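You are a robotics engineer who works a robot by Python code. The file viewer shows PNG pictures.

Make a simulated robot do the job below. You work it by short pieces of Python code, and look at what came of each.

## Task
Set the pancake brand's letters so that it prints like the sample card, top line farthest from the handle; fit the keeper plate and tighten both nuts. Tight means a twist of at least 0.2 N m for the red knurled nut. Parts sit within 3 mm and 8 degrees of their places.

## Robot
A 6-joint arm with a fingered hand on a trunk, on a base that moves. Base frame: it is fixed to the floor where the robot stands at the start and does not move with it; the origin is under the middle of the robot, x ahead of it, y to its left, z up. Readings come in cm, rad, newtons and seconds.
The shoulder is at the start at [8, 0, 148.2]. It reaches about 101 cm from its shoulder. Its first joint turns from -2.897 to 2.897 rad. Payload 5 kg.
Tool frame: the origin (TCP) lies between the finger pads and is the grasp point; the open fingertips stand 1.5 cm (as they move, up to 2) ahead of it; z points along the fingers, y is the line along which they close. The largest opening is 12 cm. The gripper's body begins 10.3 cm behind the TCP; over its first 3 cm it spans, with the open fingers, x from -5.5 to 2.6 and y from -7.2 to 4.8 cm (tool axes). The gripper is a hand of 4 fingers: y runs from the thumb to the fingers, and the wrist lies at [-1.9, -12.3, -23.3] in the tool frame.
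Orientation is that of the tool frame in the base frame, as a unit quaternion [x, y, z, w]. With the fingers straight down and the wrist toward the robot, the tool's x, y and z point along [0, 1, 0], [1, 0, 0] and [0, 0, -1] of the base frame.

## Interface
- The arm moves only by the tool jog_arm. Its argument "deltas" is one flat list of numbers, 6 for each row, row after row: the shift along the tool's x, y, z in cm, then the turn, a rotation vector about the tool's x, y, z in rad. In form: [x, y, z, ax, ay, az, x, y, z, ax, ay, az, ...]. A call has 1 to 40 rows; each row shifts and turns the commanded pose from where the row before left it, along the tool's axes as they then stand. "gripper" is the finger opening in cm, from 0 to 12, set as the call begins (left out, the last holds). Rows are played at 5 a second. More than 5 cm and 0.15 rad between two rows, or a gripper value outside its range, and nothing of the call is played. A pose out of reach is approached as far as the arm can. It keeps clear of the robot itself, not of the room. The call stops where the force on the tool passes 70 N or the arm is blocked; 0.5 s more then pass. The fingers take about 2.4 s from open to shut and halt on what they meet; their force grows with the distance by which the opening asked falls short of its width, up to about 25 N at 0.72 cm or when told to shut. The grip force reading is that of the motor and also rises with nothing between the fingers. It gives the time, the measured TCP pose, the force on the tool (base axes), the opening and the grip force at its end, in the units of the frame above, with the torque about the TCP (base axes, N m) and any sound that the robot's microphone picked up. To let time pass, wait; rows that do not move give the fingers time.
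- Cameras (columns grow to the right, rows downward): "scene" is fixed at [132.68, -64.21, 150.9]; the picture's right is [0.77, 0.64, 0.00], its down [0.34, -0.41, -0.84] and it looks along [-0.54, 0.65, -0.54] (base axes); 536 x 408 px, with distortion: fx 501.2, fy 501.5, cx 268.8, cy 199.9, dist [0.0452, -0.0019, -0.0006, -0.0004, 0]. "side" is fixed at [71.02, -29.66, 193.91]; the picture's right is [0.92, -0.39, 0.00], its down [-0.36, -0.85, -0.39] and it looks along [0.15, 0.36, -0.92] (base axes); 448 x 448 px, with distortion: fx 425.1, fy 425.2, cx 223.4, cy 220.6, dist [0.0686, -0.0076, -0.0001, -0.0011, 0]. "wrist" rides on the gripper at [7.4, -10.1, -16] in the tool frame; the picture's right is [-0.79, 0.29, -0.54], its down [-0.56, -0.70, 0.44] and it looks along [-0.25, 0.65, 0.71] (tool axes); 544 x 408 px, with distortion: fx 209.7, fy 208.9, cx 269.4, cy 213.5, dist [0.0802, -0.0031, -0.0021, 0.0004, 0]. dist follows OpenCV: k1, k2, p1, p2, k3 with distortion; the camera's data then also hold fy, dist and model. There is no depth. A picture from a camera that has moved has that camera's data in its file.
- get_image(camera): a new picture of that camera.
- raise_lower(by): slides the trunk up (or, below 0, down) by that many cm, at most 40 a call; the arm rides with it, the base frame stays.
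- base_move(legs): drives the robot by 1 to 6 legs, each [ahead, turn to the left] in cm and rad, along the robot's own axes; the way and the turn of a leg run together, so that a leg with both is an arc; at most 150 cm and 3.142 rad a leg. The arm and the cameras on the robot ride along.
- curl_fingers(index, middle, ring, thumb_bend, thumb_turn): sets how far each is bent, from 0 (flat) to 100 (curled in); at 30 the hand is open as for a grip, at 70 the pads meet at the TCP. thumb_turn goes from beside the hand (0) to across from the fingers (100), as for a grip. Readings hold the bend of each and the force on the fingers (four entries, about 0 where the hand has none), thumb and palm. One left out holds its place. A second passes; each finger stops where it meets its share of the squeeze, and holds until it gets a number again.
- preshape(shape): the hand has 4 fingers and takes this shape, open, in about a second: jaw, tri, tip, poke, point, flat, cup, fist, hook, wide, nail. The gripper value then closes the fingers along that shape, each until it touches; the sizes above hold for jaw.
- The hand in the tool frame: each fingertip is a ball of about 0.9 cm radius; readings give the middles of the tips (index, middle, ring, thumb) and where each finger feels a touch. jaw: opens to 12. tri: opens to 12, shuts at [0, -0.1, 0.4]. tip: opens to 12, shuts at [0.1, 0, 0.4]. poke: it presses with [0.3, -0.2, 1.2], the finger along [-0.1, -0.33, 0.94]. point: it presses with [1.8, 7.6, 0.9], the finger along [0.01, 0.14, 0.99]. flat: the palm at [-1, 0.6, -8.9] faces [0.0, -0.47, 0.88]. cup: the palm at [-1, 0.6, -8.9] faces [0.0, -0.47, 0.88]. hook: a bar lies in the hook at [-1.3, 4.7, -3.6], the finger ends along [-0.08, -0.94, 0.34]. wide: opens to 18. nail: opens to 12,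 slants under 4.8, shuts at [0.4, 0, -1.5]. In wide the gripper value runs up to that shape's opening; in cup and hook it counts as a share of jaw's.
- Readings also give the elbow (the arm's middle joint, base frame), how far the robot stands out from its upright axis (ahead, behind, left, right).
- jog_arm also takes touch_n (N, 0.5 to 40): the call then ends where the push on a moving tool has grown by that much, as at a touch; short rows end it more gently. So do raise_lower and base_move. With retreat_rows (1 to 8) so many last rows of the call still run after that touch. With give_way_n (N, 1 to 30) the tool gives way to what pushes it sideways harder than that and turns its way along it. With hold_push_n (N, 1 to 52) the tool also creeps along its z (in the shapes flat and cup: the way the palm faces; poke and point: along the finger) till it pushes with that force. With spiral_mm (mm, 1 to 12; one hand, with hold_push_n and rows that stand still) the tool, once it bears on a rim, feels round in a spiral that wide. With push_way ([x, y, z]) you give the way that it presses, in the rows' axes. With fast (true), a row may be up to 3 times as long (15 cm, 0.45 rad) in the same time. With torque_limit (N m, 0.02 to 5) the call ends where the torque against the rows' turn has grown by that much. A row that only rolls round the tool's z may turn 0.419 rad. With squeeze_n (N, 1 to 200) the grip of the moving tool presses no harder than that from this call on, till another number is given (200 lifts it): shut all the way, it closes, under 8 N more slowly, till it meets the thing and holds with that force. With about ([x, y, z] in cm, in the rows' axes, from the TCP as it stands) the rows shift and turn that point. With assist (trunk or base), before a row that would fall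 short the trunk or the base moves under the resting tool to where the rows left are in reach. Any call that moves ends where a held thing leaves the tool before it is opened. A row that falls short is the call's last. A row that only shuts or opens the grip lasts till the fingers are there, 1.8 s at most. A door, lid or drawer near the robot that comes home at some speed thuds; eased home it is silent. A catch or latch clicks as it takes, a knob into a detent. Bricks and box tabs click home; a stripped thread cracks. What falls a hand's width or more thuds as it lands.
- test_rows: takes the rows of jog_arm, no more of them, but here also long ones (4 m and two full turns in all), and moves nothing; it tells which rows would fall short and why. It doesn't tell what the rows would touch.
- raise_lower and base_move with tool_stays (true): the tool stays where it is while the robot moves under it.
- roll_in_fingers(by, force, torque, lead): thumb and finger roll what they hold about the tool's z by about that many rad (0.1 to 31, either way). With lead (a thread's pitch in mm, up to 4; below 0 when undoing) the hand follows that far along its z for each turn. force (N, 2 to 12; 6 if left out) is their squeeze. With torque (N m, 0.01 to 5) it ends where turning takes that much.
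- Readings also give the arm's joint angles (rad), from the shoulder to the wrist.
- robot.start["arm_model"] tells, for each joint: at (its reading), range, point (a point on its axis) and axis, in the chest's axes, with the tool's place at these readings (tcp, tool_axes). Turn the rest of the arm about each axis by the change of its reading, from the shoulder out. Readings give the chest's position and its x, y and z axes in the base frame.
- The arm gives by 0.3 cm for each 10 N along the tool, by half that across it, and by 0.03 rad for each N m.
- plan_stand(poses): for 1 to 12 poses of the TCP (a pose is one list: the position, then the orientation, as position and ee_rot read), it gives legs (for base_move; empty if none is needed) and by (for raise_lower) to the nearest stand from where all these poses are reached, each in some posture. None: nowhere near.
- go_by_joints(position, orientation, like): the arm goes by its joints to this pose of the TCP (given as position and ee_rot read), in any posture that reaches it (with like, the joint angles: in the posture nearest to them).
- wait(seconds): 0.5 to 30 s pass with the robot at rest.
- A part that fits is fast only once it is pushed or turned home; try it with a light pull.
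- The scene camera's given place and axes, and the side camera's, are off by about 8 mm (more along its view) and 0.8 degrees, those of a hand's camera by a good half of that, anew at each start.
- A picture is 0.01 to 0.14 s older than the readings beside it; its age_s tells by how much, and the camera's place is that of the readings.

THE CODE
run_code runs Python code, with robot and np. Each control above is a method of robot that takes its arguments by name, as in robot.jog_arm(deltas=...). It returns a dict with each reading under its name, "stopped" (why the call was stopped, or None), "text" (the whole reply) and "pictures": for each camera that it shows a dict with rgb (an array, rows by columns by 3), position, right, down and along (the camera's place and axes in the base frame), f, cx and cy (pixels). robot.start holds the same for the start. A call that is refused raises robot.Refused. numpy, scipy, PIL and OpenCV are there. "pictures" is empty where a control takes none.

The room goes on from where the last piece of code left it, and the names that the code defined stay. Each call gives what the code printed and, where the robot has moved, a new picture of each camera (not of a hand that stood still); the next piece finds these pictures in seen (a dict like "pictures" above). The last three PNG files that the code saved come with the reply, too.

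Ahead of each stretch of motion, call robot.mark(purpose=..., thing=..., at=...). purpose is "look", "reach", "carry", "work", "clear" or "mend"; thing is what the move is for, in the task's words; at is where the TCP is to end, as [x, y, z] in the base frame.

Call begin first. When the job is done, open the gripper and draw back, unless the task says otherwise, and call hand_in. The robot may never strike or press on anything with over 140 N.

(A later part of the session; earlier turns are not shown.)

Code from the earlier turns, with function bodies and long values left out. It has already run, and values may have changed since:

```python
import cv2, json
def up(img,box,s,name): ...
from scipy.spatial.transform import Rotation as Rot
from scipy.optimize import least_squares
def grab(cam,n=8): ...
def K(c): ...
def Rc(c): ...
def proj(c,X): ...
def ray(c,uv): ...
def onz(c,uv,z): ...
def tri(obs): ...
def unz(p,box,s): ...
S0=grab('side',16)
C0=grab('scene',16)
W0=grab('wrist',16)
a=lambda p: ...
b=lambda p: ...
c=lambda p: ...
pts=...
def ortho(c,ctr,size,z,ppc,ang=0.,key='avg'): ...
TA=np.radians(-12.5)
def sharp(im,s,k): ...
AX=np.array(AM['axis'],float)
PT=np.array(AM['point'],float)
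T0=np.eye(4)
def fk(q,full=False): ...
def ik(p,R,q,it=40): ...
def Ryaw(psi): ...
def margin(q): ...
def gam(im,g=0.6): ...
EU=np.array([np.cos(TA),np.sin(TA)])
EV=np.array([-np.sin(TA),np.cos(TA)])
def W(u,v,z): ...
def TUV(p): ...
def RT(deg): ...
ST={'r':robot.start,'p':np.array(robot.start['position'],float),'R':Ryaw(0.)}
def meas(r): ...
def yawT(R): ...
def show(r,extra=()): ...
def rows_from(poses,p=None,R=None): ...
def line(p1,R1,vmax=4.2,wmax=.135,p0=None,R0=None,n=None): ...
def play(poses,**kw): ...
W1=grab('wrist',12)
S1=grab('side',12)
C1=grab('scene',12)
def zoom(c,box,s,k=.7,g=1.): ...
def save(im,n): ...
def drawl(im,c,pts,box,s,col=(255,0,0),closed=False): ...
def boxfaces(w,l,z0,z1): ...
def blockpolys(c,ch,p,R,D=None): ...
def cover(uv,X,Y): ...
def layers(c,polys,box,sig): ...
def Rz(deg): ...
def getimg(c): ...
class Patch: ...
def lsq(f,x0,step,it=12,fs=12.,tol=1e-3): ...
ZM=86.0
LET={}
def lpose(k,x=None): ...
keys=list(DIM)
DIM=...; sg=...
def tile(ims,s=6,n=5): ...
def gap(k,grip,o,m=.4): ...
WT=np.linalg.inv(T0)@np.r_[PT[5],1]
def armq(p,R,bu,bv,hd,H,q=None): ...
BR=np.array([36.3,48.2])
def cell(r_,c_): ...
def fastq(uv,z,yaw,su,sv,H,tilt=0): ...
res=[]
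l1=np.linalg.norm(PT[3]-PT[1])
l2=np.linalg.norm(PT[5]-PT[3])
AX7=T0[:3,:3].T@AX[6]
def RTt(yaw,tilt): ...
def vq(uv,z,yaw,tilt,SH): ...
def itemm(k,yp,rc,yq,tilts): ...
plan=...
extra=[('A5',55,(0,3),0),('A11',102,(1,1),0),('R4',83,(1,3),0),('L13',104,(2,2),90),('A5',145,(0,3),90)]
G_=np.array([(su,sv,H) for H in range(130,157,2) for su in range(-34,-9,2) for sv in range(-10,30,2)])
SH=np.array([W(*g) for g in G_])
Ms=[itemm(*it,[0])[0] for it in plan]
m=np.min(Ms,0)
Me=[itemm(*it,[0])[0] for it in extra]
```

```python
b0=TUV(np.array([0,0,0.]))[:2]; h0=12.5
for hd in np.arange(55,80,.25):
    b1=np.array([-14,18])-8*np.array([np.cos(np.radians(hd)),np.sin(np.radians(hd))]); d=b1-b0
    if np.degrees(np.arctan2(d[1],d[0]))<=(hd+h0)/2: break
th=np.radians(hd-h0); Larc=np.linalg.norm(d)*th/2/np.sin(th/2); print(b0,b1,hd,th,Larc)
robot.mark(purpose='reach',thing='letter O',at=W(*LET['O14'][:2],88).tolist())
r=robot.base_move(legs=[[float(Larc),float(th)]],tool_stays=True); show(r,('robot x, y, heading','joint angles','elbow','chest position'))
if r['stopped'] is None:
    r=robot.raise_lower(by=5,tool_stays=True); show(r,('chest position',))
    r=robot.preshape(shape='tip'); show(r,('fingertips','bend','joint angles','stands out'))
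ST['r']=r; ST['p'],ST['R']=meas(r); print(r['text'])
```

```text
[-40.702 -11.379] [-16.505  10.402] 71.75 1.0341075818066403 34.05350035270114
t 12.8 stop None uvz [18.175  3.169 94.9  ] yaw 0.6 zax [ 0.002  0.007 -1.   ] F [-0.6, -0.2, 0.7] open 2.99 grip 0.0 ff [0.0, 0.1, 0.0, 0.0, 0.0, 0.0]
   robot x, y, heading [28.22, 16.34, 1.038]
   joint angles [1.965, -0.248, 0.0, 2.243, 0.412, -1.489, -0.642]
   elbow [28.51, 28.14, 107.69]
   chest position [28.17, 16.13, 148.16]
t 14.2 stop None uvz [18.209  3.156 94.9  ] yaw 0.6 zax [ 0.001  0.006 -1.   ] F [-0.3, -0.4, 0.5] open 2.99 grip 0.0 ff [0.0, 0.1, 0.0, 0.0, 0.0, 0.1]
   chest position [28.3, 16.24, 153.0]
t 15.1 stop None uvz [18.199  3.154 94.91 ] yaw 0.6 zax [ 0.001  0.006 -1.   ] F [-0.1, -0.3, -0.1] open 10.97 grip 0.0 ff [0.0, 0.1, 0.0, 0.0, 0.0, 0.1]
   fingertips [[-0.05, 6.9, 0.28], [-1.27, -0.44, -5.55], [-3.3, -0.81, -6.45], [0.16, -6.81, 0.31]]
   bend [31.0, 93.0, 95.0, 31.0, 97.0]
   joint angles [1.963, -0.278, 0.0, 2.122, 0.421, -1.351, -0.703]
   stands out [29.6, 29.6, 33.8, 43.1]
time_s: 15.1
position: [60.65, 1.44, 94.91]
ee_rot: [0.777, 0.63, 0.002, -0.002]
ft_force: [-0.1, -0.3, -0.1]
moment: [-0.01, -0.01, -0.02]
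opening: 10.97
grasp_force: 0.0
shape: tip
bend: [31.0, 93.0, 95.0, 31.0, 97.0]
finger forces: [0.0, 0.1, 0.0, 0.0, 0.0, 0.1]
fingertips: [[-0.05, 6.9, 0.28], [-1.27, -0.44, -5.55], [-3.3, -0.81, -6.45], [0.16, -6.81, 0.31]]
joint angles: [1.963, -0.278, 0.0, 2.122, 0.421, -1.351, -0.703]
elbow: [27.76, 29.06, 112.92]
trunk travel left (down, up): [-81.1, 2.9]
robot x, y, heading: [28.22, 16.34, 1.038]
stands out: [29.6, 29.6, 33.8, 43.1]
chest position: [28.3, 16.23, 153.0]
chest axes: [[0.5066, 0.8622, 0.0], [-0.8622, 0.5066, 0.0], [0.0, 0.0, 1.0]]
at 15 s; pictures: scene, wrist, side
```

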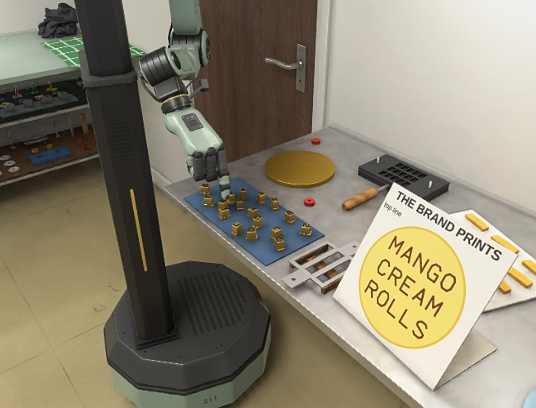

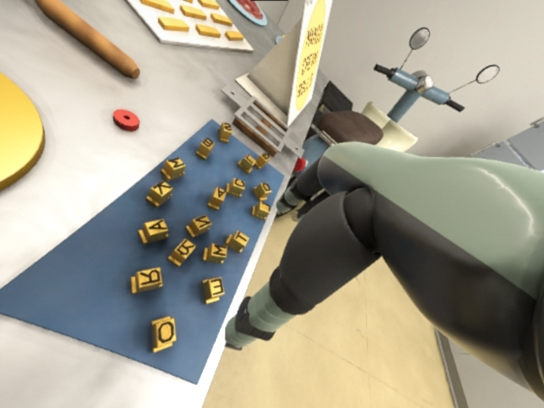

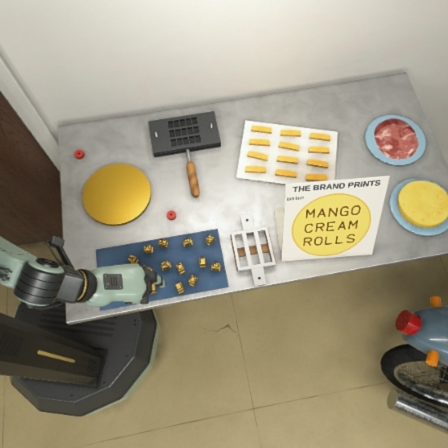

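```python
W2=grab('wrist',10)
x=LET['O14']; tgt=W(x[0],x[1],92.5); ps=line(tgt,RT(x[2]))
print(robot.test_rows(deltas=rows_from(ps))['text'])
r=play(ps,gripper=2.7); show(r,('fingertips','bend','joint angles')); print(TUV(tgt),x[2])
W3=grab('wrist',10); show(W3['r'],('fingertips',))
save(cv2.resize(W3['rgb'],None,fx=2.6,fy=2.6,interpolation=cv2.INTER_LANCZOS4),'a.png')
save(zoom(W3,(205,190,335,330),9,g=.8),'b.png')
C3=grab('scene',8); save(zoom(C3,(210,150,320,260),9,g=.7),'c.png')
```

```text
every row is in reach
fingertips at the last pose, as now bent (base frame): [[80.9, 4.5, 92.3], [76.1, -1.1, 98.2], [77.1, -2.9, 99.1], [70.2, -4.3, 92.4]]
t 24.7 stop None uvz [33.224  5.051 92.45 ] yaw 51.8 zax [ 0.  0. -1.] F [-0.3, -0.2, -0.8] open 2.8 grip 0.1 ff [0.0, 0.1, 0.1, 0.0, 0.1, 0.1]
   fingertips [[0.06, 2.19, 0.54], [-1.13, -0.37, -5.58], [-3.31, -0.84, -6.6], [0.0, -2.23, 0.33]]
   bend [61.0, 93.0, 95.0, 60.0, 100.0]
   joint angles [1.782, 0.243, 0.0, 1.484, 0.639, -1.609, -1.365]
[33.214  5.035 92.5  ] 51.88893916360655
Traceback (most recent call last):
  File "code15", line 6, in <module>
    W3=grab('wrist',10); show(W3['r'],('fingertips',))
                         ~~~~^^^^^^^^^^^^^^^^^^^^^^^^^
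  File "code6", line 10, in show
    p,R=meas(r)
        ~~~~^^^
  File "code6", line 7, in meas
    def meas(r): return np.array(r['position'],float),Rot.from_quat(r['ee_rot']).as_matrix()
                                 ~^^^^^^^^^^^^
KeyError: 'position'
at 25 s; pictures: scene, wrist, side
```

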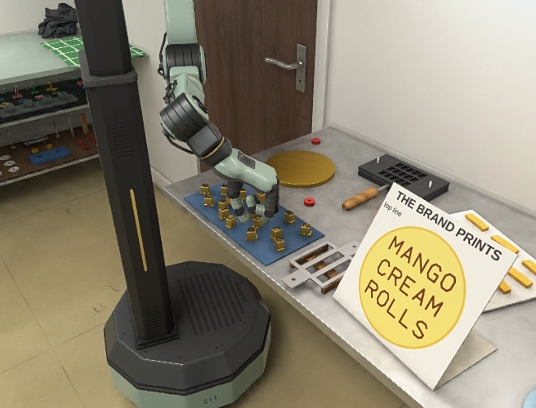

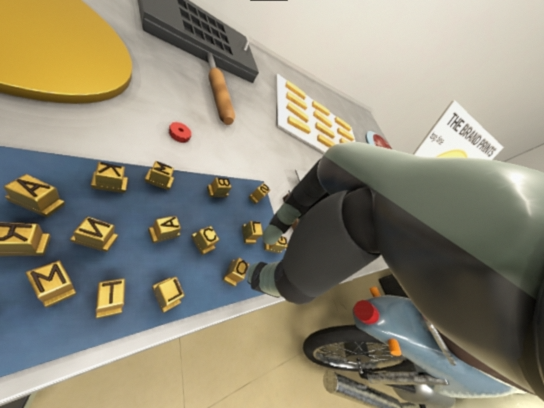

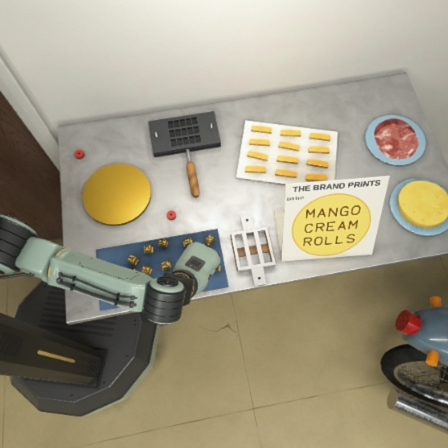

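```python
W3['st']=r
save(zoom(W3,(195,180,325,320),9,g=.8),'b.png')
C3=grab('scene',8); save(zoom(C3,(210,150,320,260),9,g=.7),'c.png')
print(W3['r'].keys(), W3['position'])
# camera-in-tool nominal
for c_,rr in((W0,robot.start),(W3,r)):
    p,R=meas(rr); print(R.T@(c_['position']-p)); print(Rc(c_)@R)
def viewobs(c,names,zm=None):
    out={}
    for k in names:
        p,R=lpose(k); uv=proj(c,p+[0,0,1.])[0]
        if not(12<uv[0]<c['rgb'].shape[1]-12 and 12<uv[1]<c['rgb'].shape[0]-12): continue
        oth=[lpose(o) for o in LET if o!=k and o not in GONE and np.linalg.norm(LET[o][:2]-LET[k][:2])<7]
        x=LET[k].copy()
        for rep in range(2):
            dlt=lpose(k,x)[0]-p
            pa=Patch(c,k[0],*lpose(k,x),others=[(a+dlt,b) for a,b in oth],sig=.74)
            x,rms,_=lsq(lambda x:pa.res(c,*lpose(k,x)),x,[.01,.01,.5])
        out[k]=(x,rms,proj(c,lpose(k,x)[0]+[0,0,DIM['H']*.8])[0],pa)
    return out
GONE=set()
LET['S'][2]=48
im=cv2.resize(W3['rgb'][140:340,0:320],None,fx=4,fy=4,interpolation=cv2.INTER_CUBIC)
for k in LET:
    for kk,f in blockpolys(W3,None,*lpose(k)):
        if kk==9: drawl(im,W3,f,np.array([0,140]),4,closed=True)
p,R=meas(r)
for t_ in r['fingertips']:
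    uv=(proj(W3,p+R@t_)[0]-[0,140]+.5)*4-.5; cv2.circle(im,tuple(int(a) for a in uv),3,(255,0,0),-1)
save(im,'a.png')
```

```text
dict_keys(['stopped', 'text', 'taken']) [ 63.11  -0.71 108.54]
[  7.38 -10.25 -16.05]
[[-0.79   0.288 -0.542]
 [-0.559 -0.702  0.442]
 [-0.253  0.652  0.715]]
[  7.418 -10.237 -16.09 ]
[[-0.79   0.288 -0.541]
 [-0.559 -0.7    0.444]
 [-0.251  0.653  0.714]]
at 25 s; pictures: b.png, c.png, a.png
```

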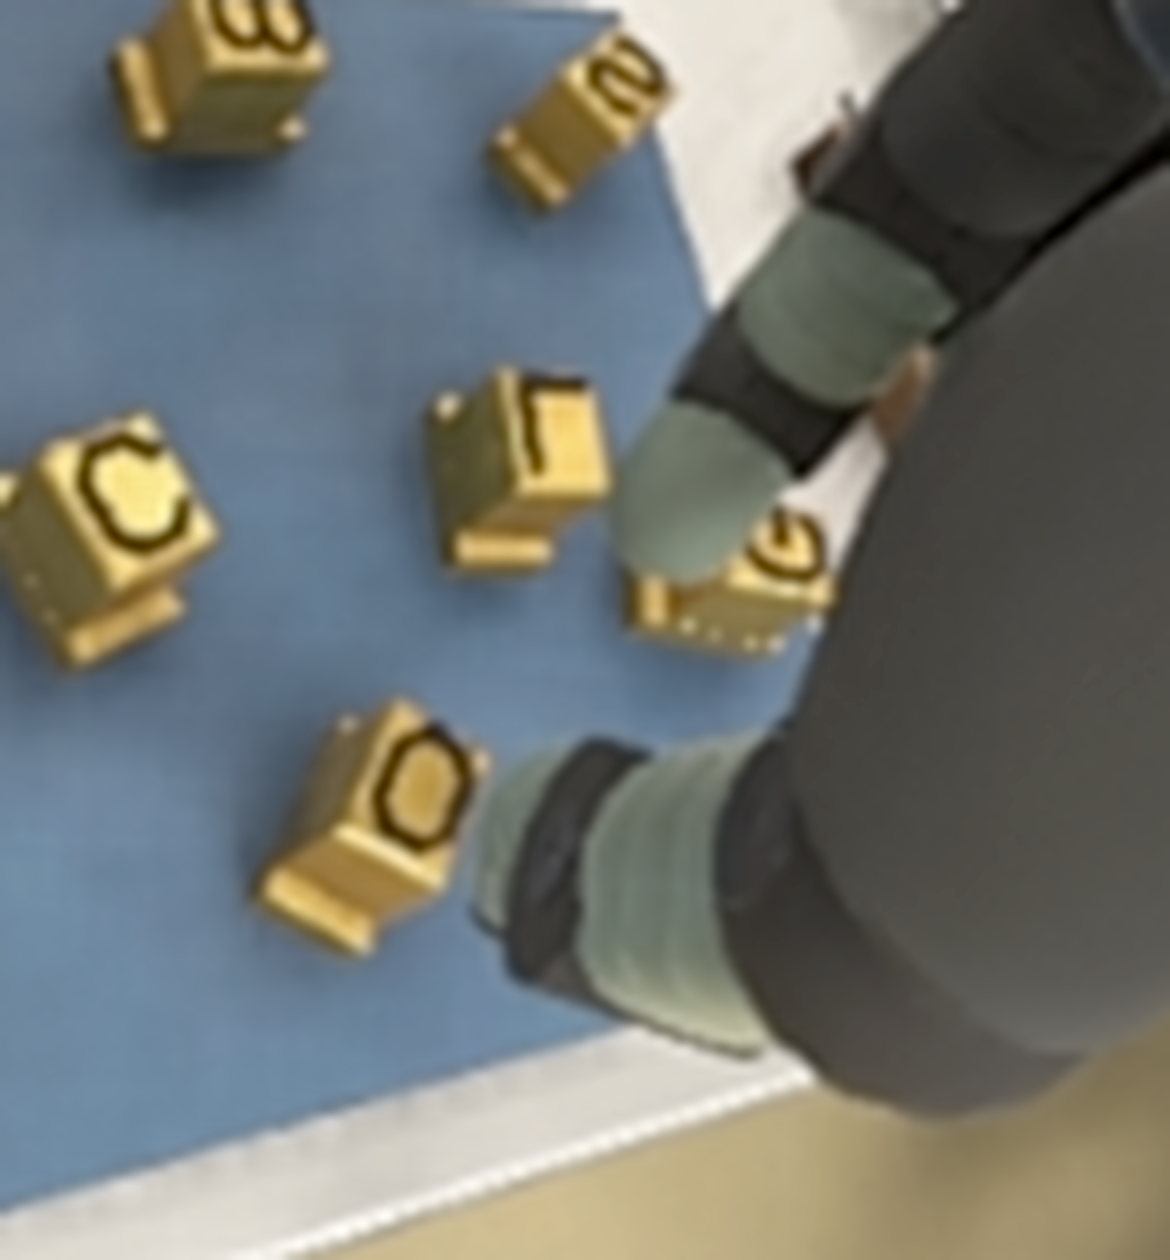

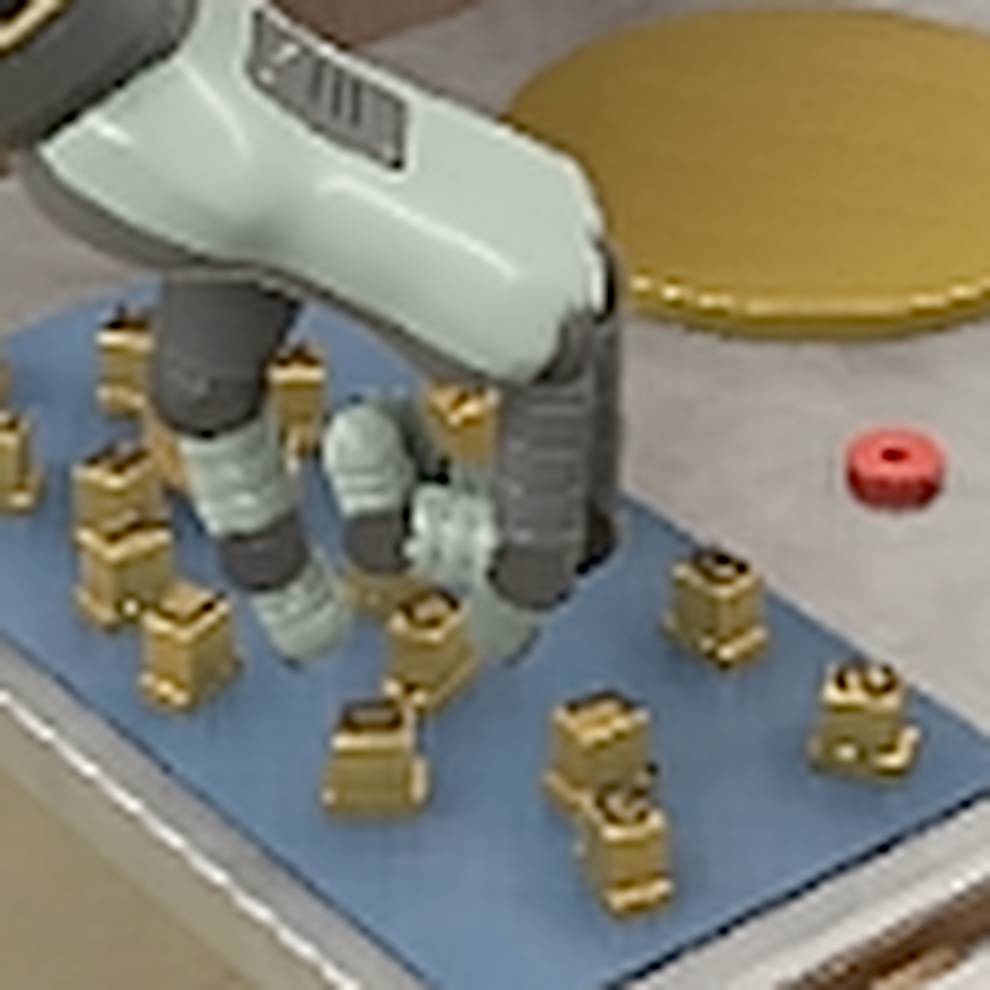

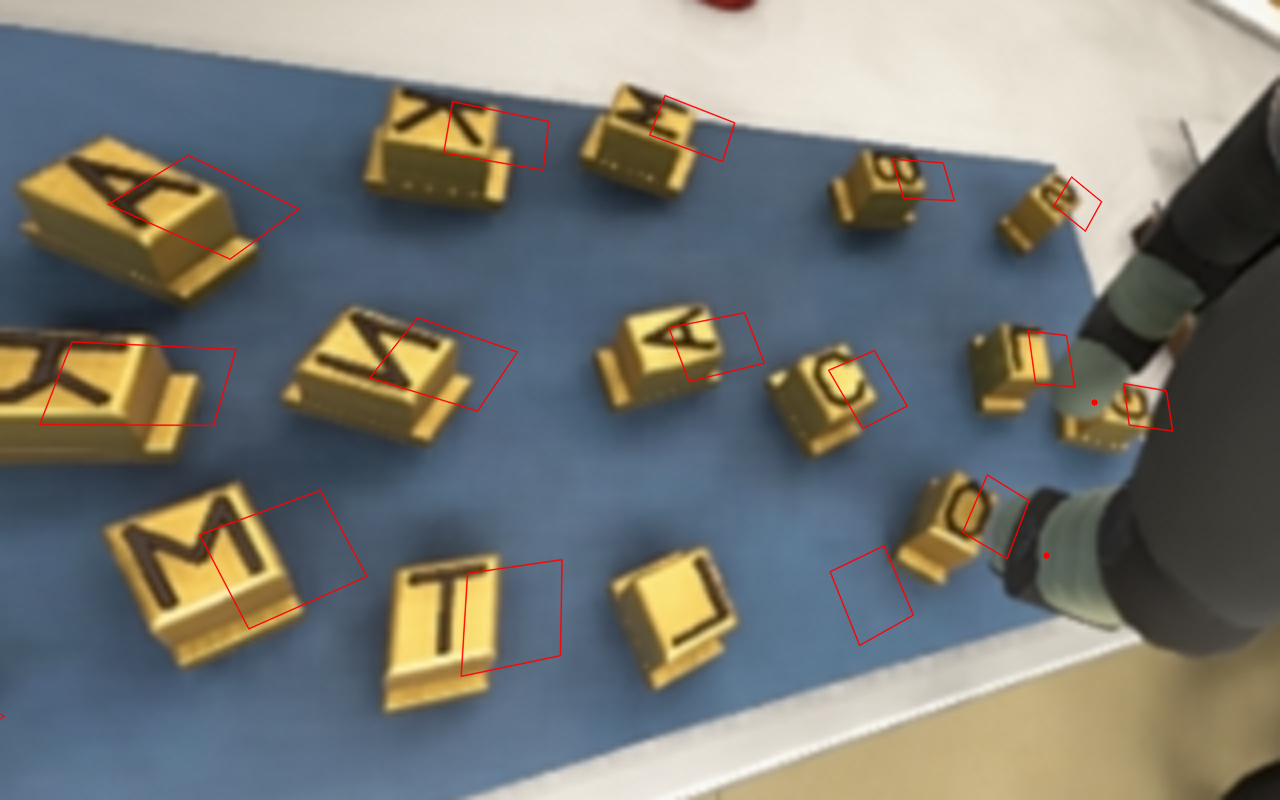

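```python
print(r['text'])
S3=grab('side',8)
save(np.vstack([np.hstack([zoom(C0,(190,175,320,260),5),zoom(C3,(190,175,320,260),5)]),np.hstack([zoom(W1,(170,165,300,250),5),zoom(W2,(170,165,300,250),5)])]),'a.png')
d=np.abs(C3['avg']-C0['avg']).max(2); d2=np.abs(S3['avg']-S0['avg']).max(2)
save(cv2.resize(np.clip(np.hstack([d,d2[:408]])*3,0,255).astype(np.uint8),None,fx=1.5,fy=1.5),'b.png')
print(W2['r'],W3['r'])
```

```text
time_s: 24.7
position: [75.73, 0.04, 92.45]
ee_rot: [0.428, 0.904, 0.0, 0.0]
ft_force: [-0.3, -0.2, -0.8]
moment: [0.0, 0.0, -0.03]
opening: 2.8
grasp_force: 0.1
shape: tip
bend: [61.0, 93.0, 95.0, 60.0, 100.0]
finger forces: [0.0, 0.1, 0.1, 0.0, 0.1, 0.1]
fingertips: [[0.06, 2.19, 0.54], [-1.13, -0.37, -5.58], [-3.31, -0.84, -6.6], [0.0, -2.23, 0.33]]
joint angles: [1.782, 0.243, 0.0, 1.484, 0.639, -1.609, -1.365]
elbow: [42.13, 13.69, 114.49]
joints allow a turn about the tool's z of: [3.142, -1.047]
trunk travel left (down, up): [-81.1, 2.9]
robot x, y, heading: [28.22, 16.34, 1.038]
stands out: [29.6, 29.6, 33.8, 55.7]
chest position: [28.31, 16.23, 153.0]
chest axes: [[0.5066, 0.8622, 0.0], [-0.8622, 0.5066, 0.0002], [0.0001, -0.0001, 1.0]]
{'stopped': None, 'text': 'taken', 'taken': ''} {'stopped': None, 'text': 'taken', 'taken': ''}
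at 25 s; pictures: a.png, b.png
```

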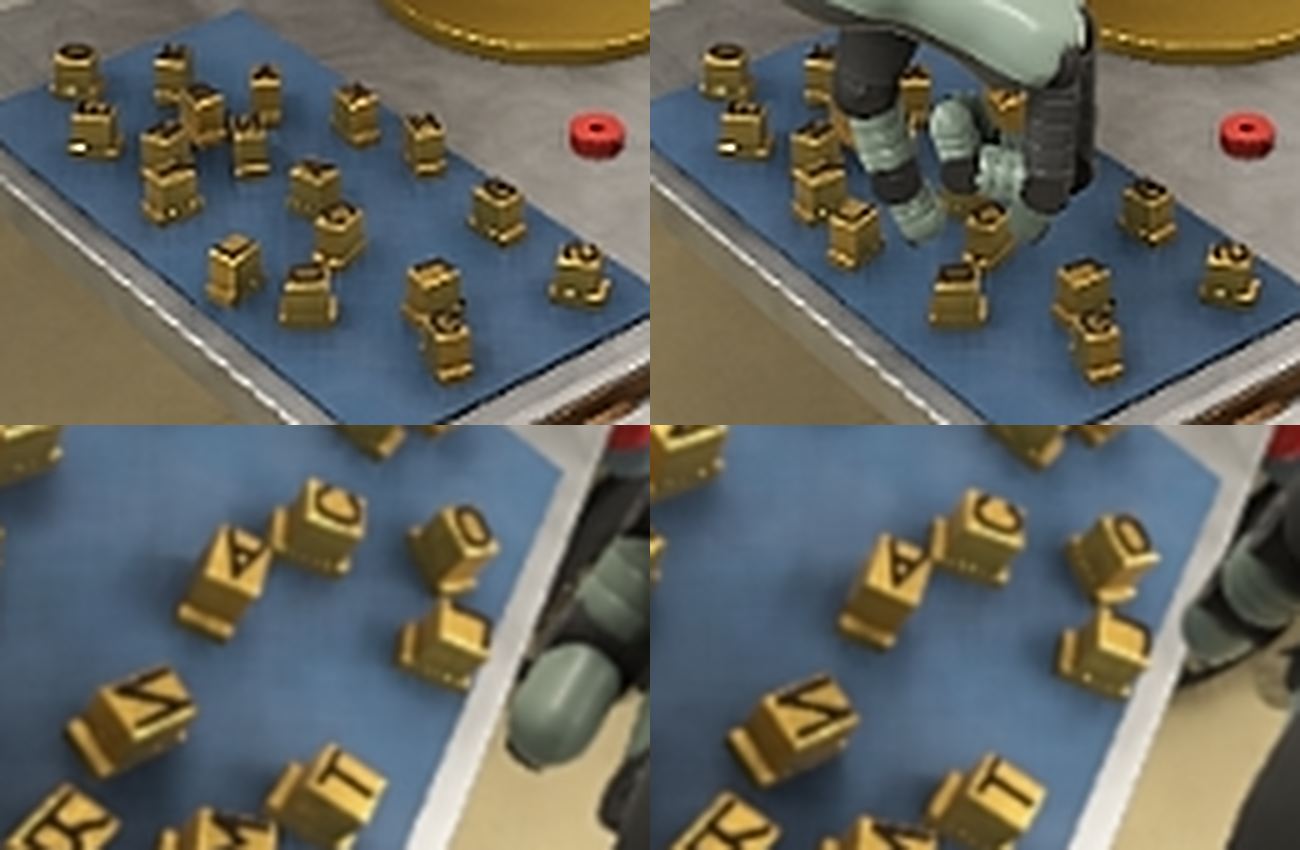

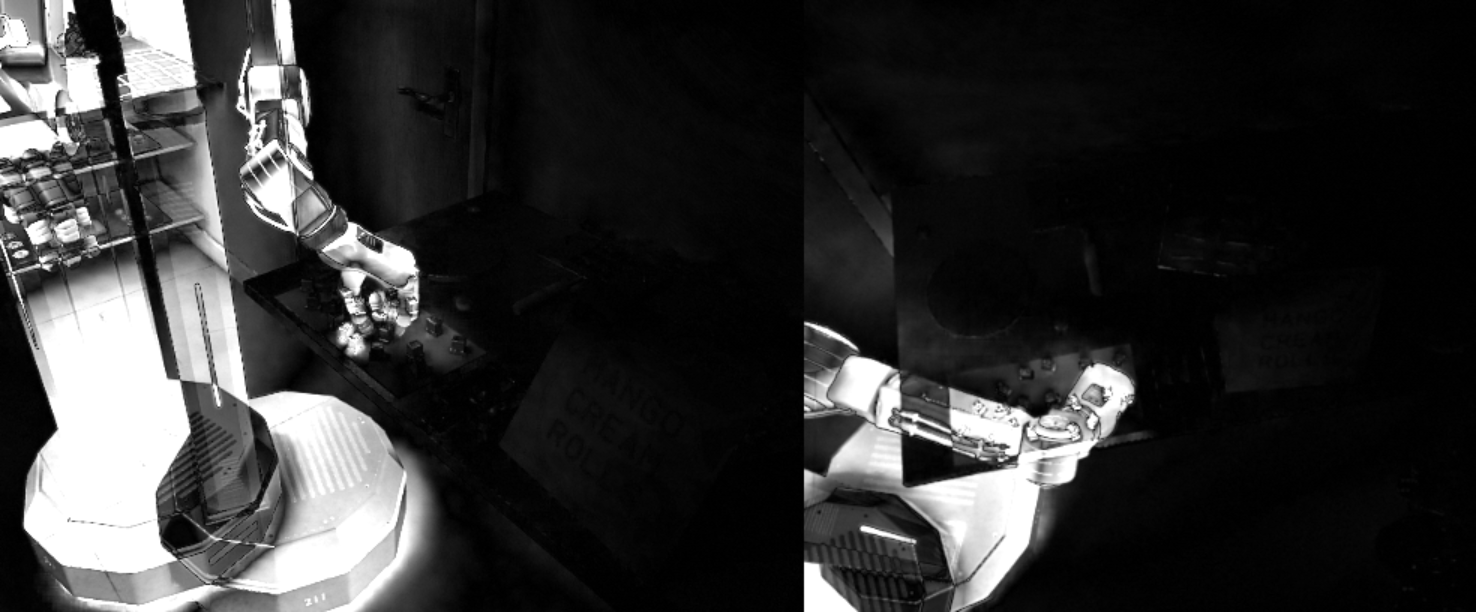

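```python
for c_,n_ in((W0,'wrist'),(W1,'wrist'),(W2,'wrist'),(W3,'wrist'),(S0,'side'),(S1,'side'),(S3,'side'),(C0,'scene'),(C1,'scene'),(C3,'scene')): c_['cam']=n_
_grab=grab
def grab(cam,n=6):
    p=_grab(cam,n); p['cam']=cam; p['st']=ST['r']; return p
CAL={n:np.zeros(6) for n in('wrist','side','scene')}
def cal(c,x=None,dx=None):
    x=CAL[c['cam']] if x is None else x
    if dx is not None: x=x+dx
    R=Rc(c); d=dict(c); d['position']=c['position']+R.T@x[:3]; R2=Rot.from_rotvec(x[3:]).as_matrix().T@R
    d['right'],d['down'],d['along']=R2; return d
def viewobs(c,names,init=None,shift=(0,0)):
    out={}
    for k in names:
        x=(init or LET)[k].copy(); x[:2]+=shift; p,R=lpose(k,x); uv=proj(c,p+[0,0,1.])[0]
        if not(14<uv[0]<c['rgb'].shape[1]-14 and 14<uv[1]<c['rgb'].shape[0]-14): continue
        for rep in range(2):
            L_=(init or LET); dlt=np.r_[x[:2]-L_[k][:2],0]
            oth=[lpose(o,L_[o]+dlt) for o in L_ if o!=k and o not in GONE and np.linalg.norm(L_[o][:2]-L_[k][:2])<7]
            pa=Patch(c,k[0],*lpose(k,x),others=oth,sig=.74)
            x,rms,_=lsq(lambda x:pa.res(c,*lpose(k,x)),x,[.01,.01,.5])
        out[k]=(x,rms,proj(c,lpose(k,x)[0]+[0,0,DIM['H']*.8])[0],pa)
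    return out
OBS=[]  # (view, point name, uv, weight)
man3={'A5':(130,185),'K':(447,115),'M10':(650,108),'B':(897,168),'S':(1057,195),'N':(380,347),'A11':(678,330),'C':(843,375),'L15':(1027,350),'M7':(190,545),'T':(447,612),'O14':(966,509),'L13':(675,595)}
LET0={k:v.copy() for k,v in LET.items()}
I3={k:v+[-1.1,.2,0] for k,v in LET.items()}
for k,p_ in man3.items(): I3[k][:2]=TUV(onz(W3,unz(p_,(0,140),4),ZM+DIM['H']+.1)[0])[:2]
I3['L13'][2]=115
V3=viewobs(W3,list(man3),I3); V1=viewobs(W1,[k for k in LET if k!='G']); V2=viewobs(W2,[k for k in LET if k!='G'])
I0={k:v+[-.5,-.3,0] for k,v in LET.items()}
man0={'T':(537,535),'A11':(700,322),'C':(848,375),'L13':(808,585),'O14':(962,537),'L15':(1090,355),'G':(1220,435),'B':(963,108),'S':(1210,122)}
for k,(a_,b_) in man0.items():
    P_=np.r_[np.array([70,6])+EU*(a_-720)/40-EV*(b_-380)/40,88.0]; I0[k][:2]=TUV(onz(W0,proj(W0,P_),ZM+DIM['H']+.1)[0])[:2]
V0=viewobs(W0,list(man0),I0)
for k in LET: print(k,*[(V[k][0].round(2),round(V[k][1])) if k in V else '-' for V in(V0,V1,V2,V3)])
```

```text
O1 - (array([10.41,  7.13, 40.12]), 16) (array([10.47,  7.06, 39.87]), 15) -
E - (array([15.7 ,  4.92, 39.81]), 14) (array([15.74,  4.85, 39.52]), 14) -
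R3 - (array([ 13.61,  11.01, 311.76]), 10) (array([ 13.65,  10.93, 312.2 ]), 11) -
R4 - (array([ 17.61,   9.95, 173.42]), 11) (array([ 17.65,   9.88, 173.89]), 12) -
A5 - (array([ 18.11,  13.56, 144.51]), 11) (array([ 18.14,  13.48, 143.81]), 11) (array([ 17.12,  13.82, 144.33]), 12)
N - (array([ 21.48,  10.13, 152.56]), 10) (array([ 21.51,  10.05, 152.21]), 9) (array([ 20.49,  10.38, 152.07]), 12)
M7 - (array([ 19.43,   6.64, 111.54]), 11) (array([ 19.46,   6.56, 112.05]), 10) (array([ 18.43,   6.89, 111.52]), 17)
T (array([21.7 ,  5.48, 88.49]), 9) (array([22.51,  4.89, 88.21]), 10) (array([22.53,  4.83, 88.48]), 9) (array([21.52,  5.16, 88.61]), 13)
K - (array([ 22.44,  15.92, 172.98]), 17) (array([ 22.45,  15.84, 173.46]), 16) (array([ 21.46,  16.17, 172.08]), 22)
M10 - (array([ 26.67,  16.87, 159.71]), 10) (array([ 26.68,  16.78, 159.71]), 10) (array([ 25.71,  17.12, 158.62]), 15)
A11 (array([ 25.77,  10.8 , 192.82]), 8) (array([ 26.6 ,  10.37, 193.05]), 9) (array([ 26.63,  10.29, 192.41]), 9) (array([ 25.68,  10.63, 192.79]), 11)
C (array([ 29.45,   9.45, 110.45]), 14) (array([ 30.32,   8.98, 110.41]), 14) (array([ 30.33,   8.91, 111.47]), 14) (array([ 29.44,   9.25, 111.12]), 22)
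L13 (array([ 28.59,   4.33, 105.01]), 8) (array([ 29.45,   3.75, 104.91]), 11) (array([ 29.47,   3.7 , 105.11]), 12) (array([ 25.43,   4.47, 106.79]), 12)
O14 (array([32.21,  5.52, 51.75]), 9) (array([33.19,  5.04, 54.06]), 10) (array([33.2 ,  4.98, 53.63]), 12) (array([32.3 ,  5.27, 53.05]), 13)
L15 (array([ 35.39,   9.93, 262.28]), 7) (array([ 36.43,   9.58, 262.81]), 8) (array([ 36.43,   9.53, 263.58]), 9) (array([ 35.56,   9.86, 264.12]), 8)
G (array([ 38.64,   8.06, 342.7 ]), 12) - - -
B (array([ 32.35,  16.18, 184.14]), 15) (array([ 33.32,  15.98, 183.36]), 9) (array([ 33.3 ,  15.9 , 184.73]), 9) (array([ 32.42,  16.25, 183.94]), 15)
S (array([38.3 , 15.77, 36.41]), 13) (array([39.4 , 15.61, 34.2 ]), 15) (array([39.37, 15.51, 34.34]), 16) (array([38.55, 15.85, 37.06]), 13)
at 25 s; pictures: none, as the robot has not moved
```

```python
def edgepts(c,A,B,chan,n=40,half=3.,skip=None):
    # subpixel edge points near the projection of segment A-B; chan: function of image
    im=chan(getimg(c)).astype(np.float32); out=[]
    for t in np.linspace(.04,.96,n):
        P_=A+(B-A)*t; uv=proj(c,[P_,P_+(B-A)*.001]); d=uv[1]-uv[0]; d/=np.linalg.norm(d); nn=np.array([-d[1],d[0]])
        if not(8<uv[0,0]<im.shape[1]-8 and 8<uv[0,1]<im.shape[0]-8): continue
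        s=np.arange(-half-1,half+1.01,.1); pr=0
        for o in(-1,0,1):
            q=(uv[0]+o*d+s[:,None]*nn).astype(np.float32); pr=pr+cv2.remap(im,q[None,:,0],q[None,:,1],cv2.INTER_CUBIC)[0]/3
        from scipy.ndimage import gaussian_filter1d
        g=np.abs(gaussian_filter1d(pr,4,order=1))*10; i=np.argmax(g[10:-10])+10; w=np.clip(g-.5*g[i],0,None)*(np.abs(s-s[i])<1.5)
        out.append((uv[0]+nn*(w@s/w.sum()),g[i]))
    return out
PTS={'matA':W(8.2,17.4,86),'matB':W(40.6,17.4,86),'matC':W(40.6,1.4,86),'matD':W(8.2,1.4,86),'k1':np.array([94,9.4,88.]),'k2':np.array([90.5,-6.3,88.]),'nut1':np.array([75.8,19.2,87]),'nut2':np.array([57.8,47.3,87]),
 'b1':np.array([79.8,49,88.8]),'b2':np.array([98.9,44.8,88.8]),'b4':np.array([77.6,38.2,88.8])}
OBS=[]
a=lambda p:unz(p,(60,100),5); b=lambda p:unz(p,(160,120),4); c=lambda p:unz(p,(0,0),4)
for k in PTS:
    pa,pb,pc=pts[k]; OBS+=[(S0,k,a(pa),2.),(C0,k,b(pb),2.)]
    if pc: OBS.append((W0,k,c(pc),2.))
OBS+=[(W1,'matB',unz((214,68),(190,110),11),2.),(W1,'matC',unz((1020,712),(190,110),11),2.),(W1,'matD',unz((507,994),(0,0),2.6),1.5),(W1,'nut1',unz((319,296),(0,0),2.6),1.5),(W1,'k1',unz((599,235),(0,0),2.6),1.5),(W1,'k2',unz((766,383),(0,0),2.6),1.5),(W3,'matB',unz((617,13),(195,180),9),2.)]
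for V,c_ in((V0,W0),(V1,W1),(V2,W2),(V3,W3)):
    for k,(x,rms,uv,pa) in V.items():
        if k=='L13' and c_ is W3: continue
        OBS.append((c_,'#'+k,uv,5. if rms<14 else 3.))
TIPS=[(W3,W3['st'],0,unz((680,520),(195,180),9)),(W1,W1['r'],0,unz((437,442),(225,170),8)),(W1,None,3,unz((337,785),(225,170),8))]
FT1=[[0.36,2.38,-1.5],[0,0,0],[0,0,0],[0.29,-2.48,-1.7]]
def tipres(x):
    out=[]
    for c_,st,i,uv in TIPS:
        t_=np.array(FT1[i] if c_ is W1 else st['fingertips'][i]); 
        cc=dict(c_); cc['position']=np.array([7.4,-10.245,-16.07]); cc['right'],cc['down'],cc['along']=CT
        out+=list(proj(cal(cc,x),t_)[0]-uv)
    return np.array(out)
CT=Rc(W0)@Ryaw(0.)
def BA(tipw=.7,verbose=True):
    global ZM
    views=[]
    for o in OBS:
        if not any(o[0] is v for v in views): views.append(o[0])
    wv=[v for v in views if v['cam']=='wrist']; ln=sorted({o[1] for o in OBS if o[1][0]=='#'}); pn=sorted({o[1] for o in OBS if o[1][0]!='#'})
    for n in ln:
        if n not in PTS: PTS[n]=W(*LET[n[1:].split('@')[0]][:2],0)
    x0=np.r_[CAL['wrist'],CAL['side'],CAL['scene'],ZM,np.concatenate([PTS[n][:2] for n in ln]),np.concatenate([PTS[n] for n in pn]),np.zeros(6*len(wv))]
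    grp=[[o for o in OBS if o[0] is v] for v in views]
    def unpack(x):
        C_={'wrist':x[:6],'side':x[6:12],'scene':x[12:18]}; i=19; P_={}
        for n in ln: P_[n]=np.r_[x[i:i+2],x[18]+DIM['H']*.8]; i+=2
        for n in pn: P_[n]=x[i:i+3]; i+=3
        return C_,P_,x[i:].reshape(-1,6)
    def f(x):
        C_,P_,dv=unpack(x); out=[]; j=0
        for v,g in zip(views,grp):
            dx=None
            if v['cam']=='wrist': dx=dv[j]; j+=1
            out.append(((proj(cal(v,C_[v['cam']],dx),[P_[o[1]] for o in g])-[o[2] for o in g])*np.array([o[3] for o in g])[:,None]).ravel())
        out+=[C_['wrist']/[.4,.4,.5,.007,.007,.007],C_['side']/[.7,.7,1.2,.012,.012,.012],C_['scene']/[.7,.7,1.2,.012,.012,.012],(dv/[.03,.03,.03,.001,.001,.001]).ravel()]
        out.append([(P_[n][2]-x[18])/.03 for n in pn if n.startswith('mat')]); out.append(tipres(C_['wrist'])*tipw); out.append(EXTRA(C_,P_,x[18]))
        return np.concatenate(out)
    s=least_squares(f,x0,loss='soft_l1',f_scale=1.5,x_scale='jac'); C_,P_,dv=unpack(s.x); CAL.update({k:v.copy() for k,v in C_.items()}); PTS.update({k:v.copy() for k,v in P_.items()}); ZM=s.x[18]
    sd=np.sqrt(np.diag(np.linalg.pinv(s.jac.T@s.jac)))
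    if verbose:
        print('wrist',CAL['wrist'][:3],np.degrees(CAL['wrist'][3:]),'sd',sd[:3],np.degrees(sd[3:6]),'tool',CT.T@CAL['wrist'][:3]); print('side',CAL['side'],'scene',CAL['scene']); print('ZM',ZM,sd[18],'tips',tipres(CAL['wrist']),'rms',np.sqrt(np.mean(s.fun**2)))
        print('dv',np.abs(dv).max(0))
        for n in pn: print(n,TUV(PTS[n]),end='; ')
        print()
EXTRA=lambda C_,P_,z:[]
BA(0.01); BA(.7)
```

```text
wrist [ 0.173  0.647 -0.045] [0.223 0.328 0.438] sd [0.238 0.211 0.31 ] [0.133 0.085 0.11 ] tool [-0.486 -0.434  0.16 ]
side [-0.028 -0.181  0.221 -0.001 -0.004  0.004] scene [-0.622 -0.139 -0.317  0.005  0.006  0.014]
ZM 86.72742282594378 0.4397249265873982 tips [ 0.211 -3.246  0.636 -1.721  0.608 -1.695] rms 0.514996430536205
dv [0.025 0.014 0.038 0.001 0.001 0.   ]
b1 [26.419 54.292 88.945]; b2 [45.978 54.43  88.764]; b4 [26.567 43.116 88.782]; k1 [48.779 18.209 88.253]; k2 [48.574  1.978 88.204]; matA [ 7.914 17.844 86.73 ]; matB [40.559 17.795 86.696]; matC [40.543  1.54  86.713]; matD [ 7.923  1.687 86.722]; nut1 [28.741 24.033 87.33 ]; nut2 [ 5.323 47.813 87.52 ]; 
wrist [ 0.251  0.512 -0.14 ] [0.256 0.311 0.411] sd [0.075 0.084 0.132] [0.132 0.084 0.108] tool [-0.449 -0.379 -0.01 ]
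side [-0.02  -0.211  0.206  0.    -0.005  0.004] scene [-0.558 -0.238 -0.233  0.006  0.006  0.013]
ZM 86.93879223433929 0.1470439432550086 tips [-0.485 -1.922 -0.149 -0.263 -0.296 -0.194] rms 0.5269370135682028
dv [0.032 0.019 0.033 0.001 0.001 0.   ]
b1 [26.408 54.268 89.202]; b2 [45.936 54.421 89.018]; b4 [26.563 43.112 89.026]; k1 [48.755 18.265 88.47 ]; k2 [48.567  2.055 88.411]; matA [ 7.951 17.876 86.942]; matB [40.548 17.848 86.907]; matC [40.549  1.612 86.924]; matD [ 7.977  1.739 86.933]; nut1 [28.742 24.064 87.546]; nut2 [ 5.352 47.785 87.775];
at 25 s; pictures: none, as the robot has not moved
```

```python
for k in LET:
    if '#'+k in PTS: LET[k][:2]=TUV(PTS['#'+k])[:2]; LET[k][2]=np.median([V[k][0][2] for V in(V0,V1,V2,V3) if k in V])
LET['L13']=np.r_[TUV(onz(cal(W3),V3['L13'][2],ZM+1.6)[0])[:2],106.8]; LET['G'][2]=343
for k in DIM: DIM[k]*=.965
cw3=cal(W3); cw1=cal(W1)
def nb(k,L_=None): return [lpose(o) for o in LET if o!=k and o not in GONE and np.linalg.norm(LET[o][:2]-LET[k][:2])<7]
items=[(cw3,k) for k in('A5','N','T','L13','A11','M7')]+[(cw1,k) for k in('O1','R3','R4','A5','E')]
PA=[Patch(c_,k[0],*lpose(k),others=nb(k),sig=.74) for c_,k in items]; XS=[LET[k].copy() for c_,k in items]
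for rep in range(4):
    XS=[lsq(lambda x:pa.res(c_,*lpose(k,x)),x,[.01,.01,.5],it=3)[0] for pa,(c_,k),x in zip(PA,items,XS)]
    x,rms,_=lsq(lambda d:np.concatenate([pa.res(c_,*lpose(k,x),dict(zip(keys,d[:-1])),d[-1]) for pa,(c_,k),x in zip(PA,items,XS)]),[DIM[k] for k in keys]+[sg],.01,it=3)
    DIM=dict(zip(keys,x[:-1])); sg=x[-1]
print({k:round(float(v),3) for k,v in DIM.items()},sg,rms)
for (c_,k),x in zip(items,XS): print(k,x,x-LET[k])
V=viewobs(cw3,['O14','L13','C','L15','S','M10']); 
for k in V: print(k,V[k][0],V[k][0]-LET[k],V[k][1])
save(tile(sum([[pa.im,pa.res(c_,*lpose(k,x),sig=sg,img=True)*pa.m[...,None]] for pa,(c_,k),x in zip(PA[:6],items,XS)],[]),5,4),'a.png')
save(gam(sharp(ortho(cw3,W(36.2,48.6,0),(24,16),89.05,50,TA),6,.7)),'b.png')
```

```text
{'w': 1.378, 'l': 1.729, 'H': 2.002, 'wf': 1.397, 'lf': 2.411, 'hf': 0.283, 'gw': 0.462, 'gl': 0.636, 'gs': 0.203, 'gh': 0.129} 0.7428020137309382 12.40777169667706
A5 [ 17.522  12.96  144.06 ] [-0.037  0.013 -0.275]
N [ 20.745   9.627 151.755] [-0.039  0.007 -0.459]
T [21.708  4.597 88.375] [-0.029  0.006 -0.107]
L13 [ 25.455   3.917 106.516] [-0.007 -0.002 -0.284]
A11 [ 25.743   9.851 192.459] [-0.022  0.011 -0.345]
M7 [ 18.753   6.274 111.286] [-0.036  0.001 -0.253]
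O1 [10.115  6.837 39.713] [ 0.004  0.025 -0.283]
R3 [ 13.217  10.56  311.528] [ 0.02   0.043 -0.455]
R4 [ 17.094   9.527 171.968] [ 0.04   0.048 -1.69 ]
A5 [ 17.592  12.998 144.226] [ 0.033  0.051 -0.108]
E [15.206  4.675 39.563] [ 0.026  0.021 -0.1  ]
O14 [32.077  4.652 52.308] [-0.031  0.005 -1.032] 13.224939653516696
L13 [ 25.455   3.917 106.517] [-0.007 -0.002 -0.283] 10.555291816949303
C [ 29.348   8.503 110.747] [-0.022  0.015 -0.035] 22.384254678810375
L15 [ 35.263   9.071 263.661] [-0.034  0.032  0.469] 8.048671567783119
S [38.222 14.865 35.856] [-0.02   0.024  0.482] 13.21533879798031
M10 [ 25.809  16.133 158.385] [-0.049  0.023 -1.323] 14.269746936854618
at 25 s; pictures: a.png, b.png
```

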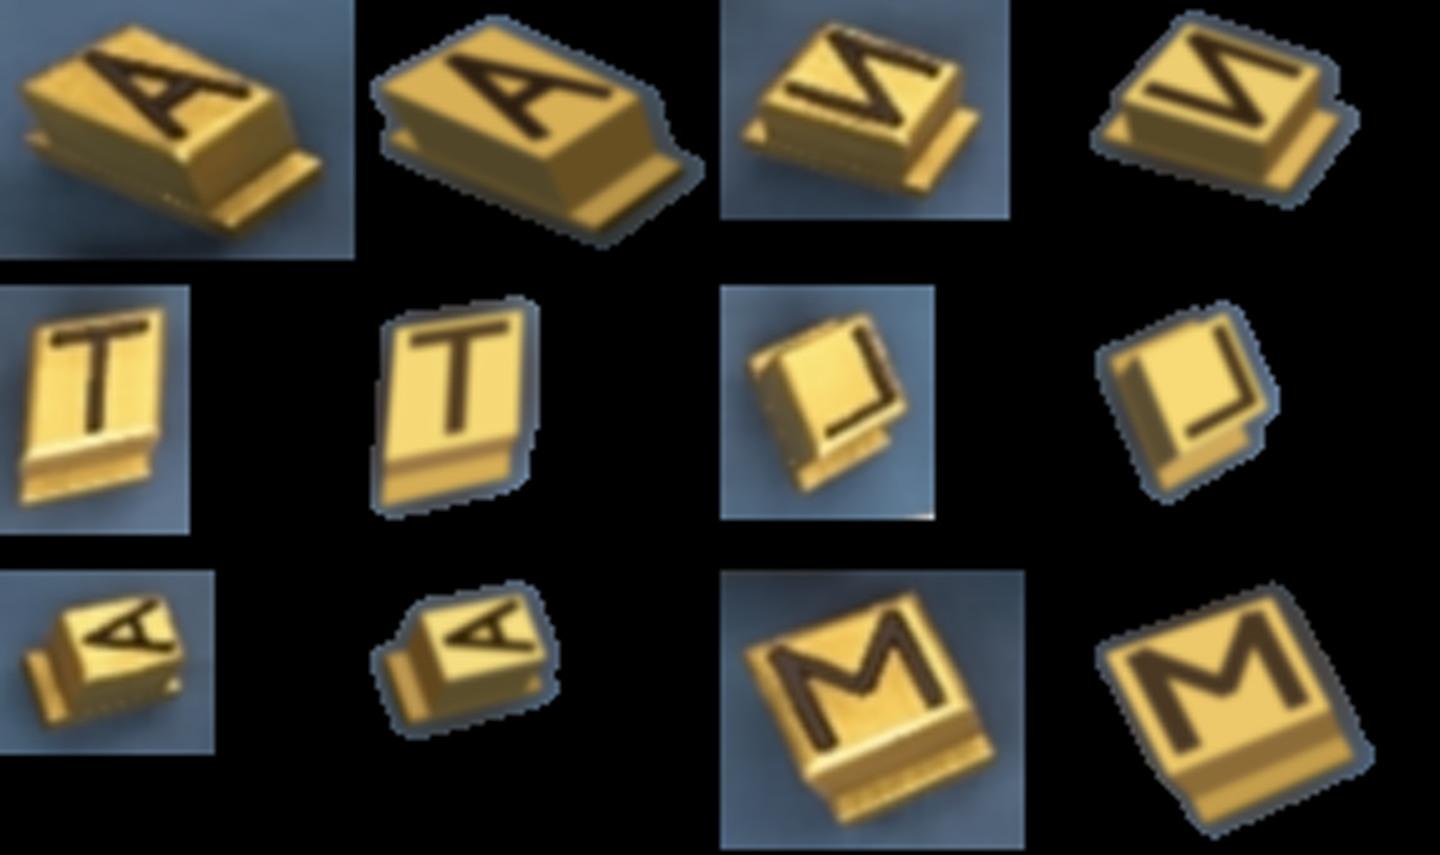

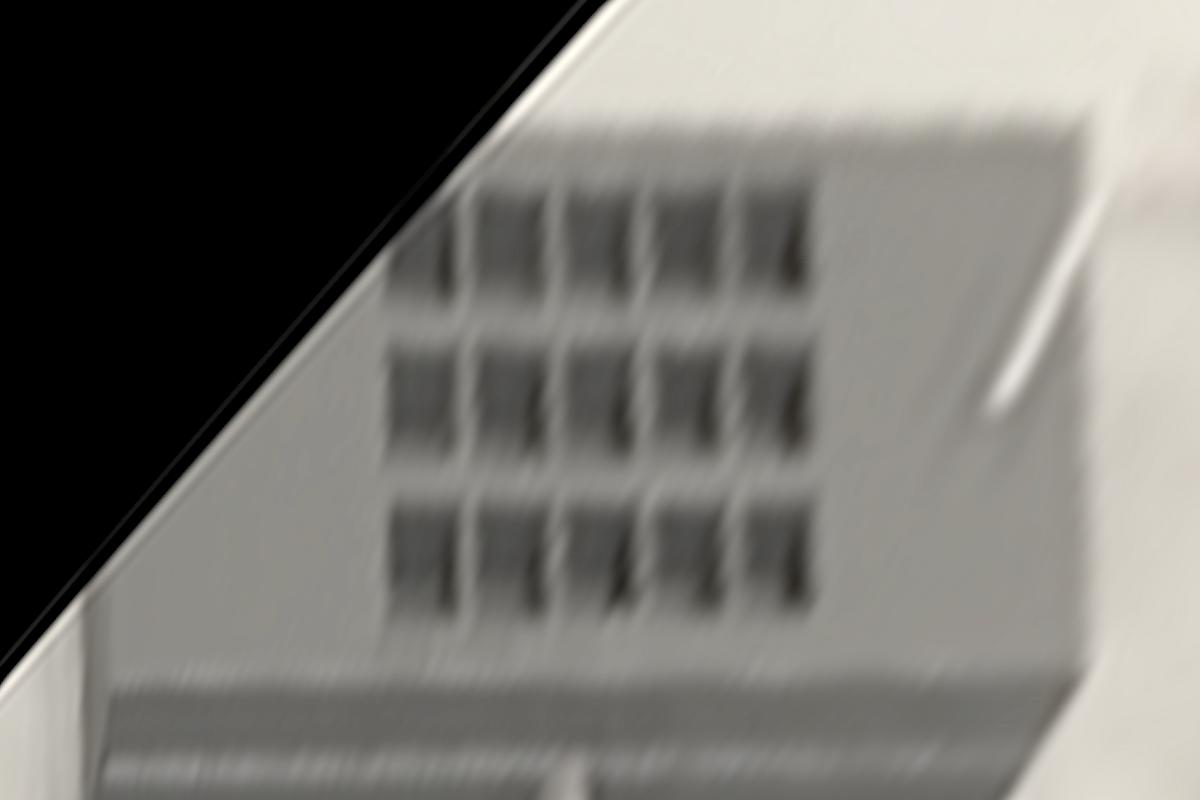

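```python
for (c_,k),x in zip(items[:6],XS): LET[k]=x.copy()
for k in V: LET[k]=V[k][0].copy()
def descend(p1,R1,zs=None,n=None):
    # sideways part early, straight down at the end
    p0,R0=ST['p'],ST['R']; rv=Rot.from_matrix(R0.T@R1).as_rotvec(); dz=abs(p1[2]-p0[2])
    n=n or max(3,int(np.ceil(dz/1.2))+1,int(np.ceil(np.linalg.norm(rv)/.07)))
    t=np.arange(1,n+1)/n; sz=np.sin(t*np.pi/2)**1.3*.6+.4*t; sl=np.clip(t/.5,0,1); sl=np.sin(sl*np.pi/2)
    return [(np.r_[p0[:2]+(p1-p0)[:2]*b_,p0[2]+(p1[2]-p0[2])*a_],R0@Rot.from_rotvec(rv*b_).as_matrix()) for a_,b_ in zip(sz,sl)]
def still(n=1): return [(ST['p'],ST['R'])]*n
x=LET['O14']; tgt=W(x[0],x[1],ZM+2.0-.5+.43)
robot.mark(purpose='reach',thing='letter O',at=tgt.tolist())
r=play(descend(tgt,RT(x[2])),touch_n=4); show(r,('fingertips',)); print(TUV(tgt))
Wa=grab('wrist',4)
if r['stopped'] is None:
    r=play(still(),gripper=0,squeeze_n=8); show(r,('fingertips','bend')); print(r['text'])
Wb=grab('wrist',6); Cb=grab('scene',6)
save(np.hstack([zoom(Wa,(225,210,305,300),9,g=.8),zoom(Wb,(225,210,305,300),9,g=.8)]),'a.png'); save(zoom(Cb,(215,185,295,255),12,g=.7),'b.png')
```

```text
t 26.7 stop None uvz [32.022  4.559 88.95 ] yaw 52.3 zax [-0.001  0.003 -1.   ] F [0.7, -0.4, 0.6] open 2.78 grip 0.0 ff [0.0, 0.0, 0.0, 0.0, 0.0, 0.0]
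   fingertips [[0.06, 2.19, 0.54], [-1.12, -0.46, -5.54], [-3.27, -0.76, -6.47], [0.0, -2.23, 0.33]]
[32.077  4.652 88.869]
t 28.2 stop None uvz [32.013  4.557 88.95 ] yaw 52.3 zax [-0.001  0.003 -1.   ] F [0.4, 1.0, -0.3] open 1.56 grip 8.3 ff [6.6, 0.1, 0.0, 0.0, 6.5, 0.1]
   fingertips [[0.18, 1.53, 0.52], [-1.11, -0.48, -6.17], [-3.3, -0.77, -7.1], [-0.09, -1.68, 0.29]]
   bend [65.0, 97.0, 98.0, 65.0, 100.0]
time_s: 28.2
position: [74.44, -0.18, 88.95]
ee_rot: [0.424, 0.906, 0.001, -0.001]
ft_force: [0.4, 1.0, -0.3]
mean force: [0.08, 0.13, 0.31]
moment: [0.0, 0.0, -0.02]
opening: 1.56
grasp_force: 8.3
shape: tip
bend: [65.0, 97.0, 98.0, 65.0, 100.0]
finger forces: [6.6, 0.1, 0.0, 0.0, 6.5, 0.1]
fingertips: [[0.18, 1.53, 0.52], [-1.11, -0.48, -6.17], [-3.3, -0.77, -7.1], [-0.09, -1.68, 0.29]]
touch: [[0.18, 0.87, 0.52], -, -, [-0.03, -0.94, 0.28]]
joint angles: [1.803, 0.225, 0.0, 1.4, 0.641, -1.546, -1.447]
elbow: [41.68, 14.14, 114.15]
joints allow a turn about the tool's z of: [3.665, -1.745]
trunk travel left (down, up): [-81.1, 2.9]
robot x, y, heading: [28.22, 16.34, 1.038]
stands out: [29.6, 29.6, 33.8, 54.7]
chest position: [28.3, 16.23, 153.0]
chest axes: [[0.5067, 0.8621, 0.0], [-0.8621, 0.5067, 0.0001], [0.0001, -0.0001, 1.0]]
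at 28 s; pictures: scene, wrist, side, a.png, b.png
```

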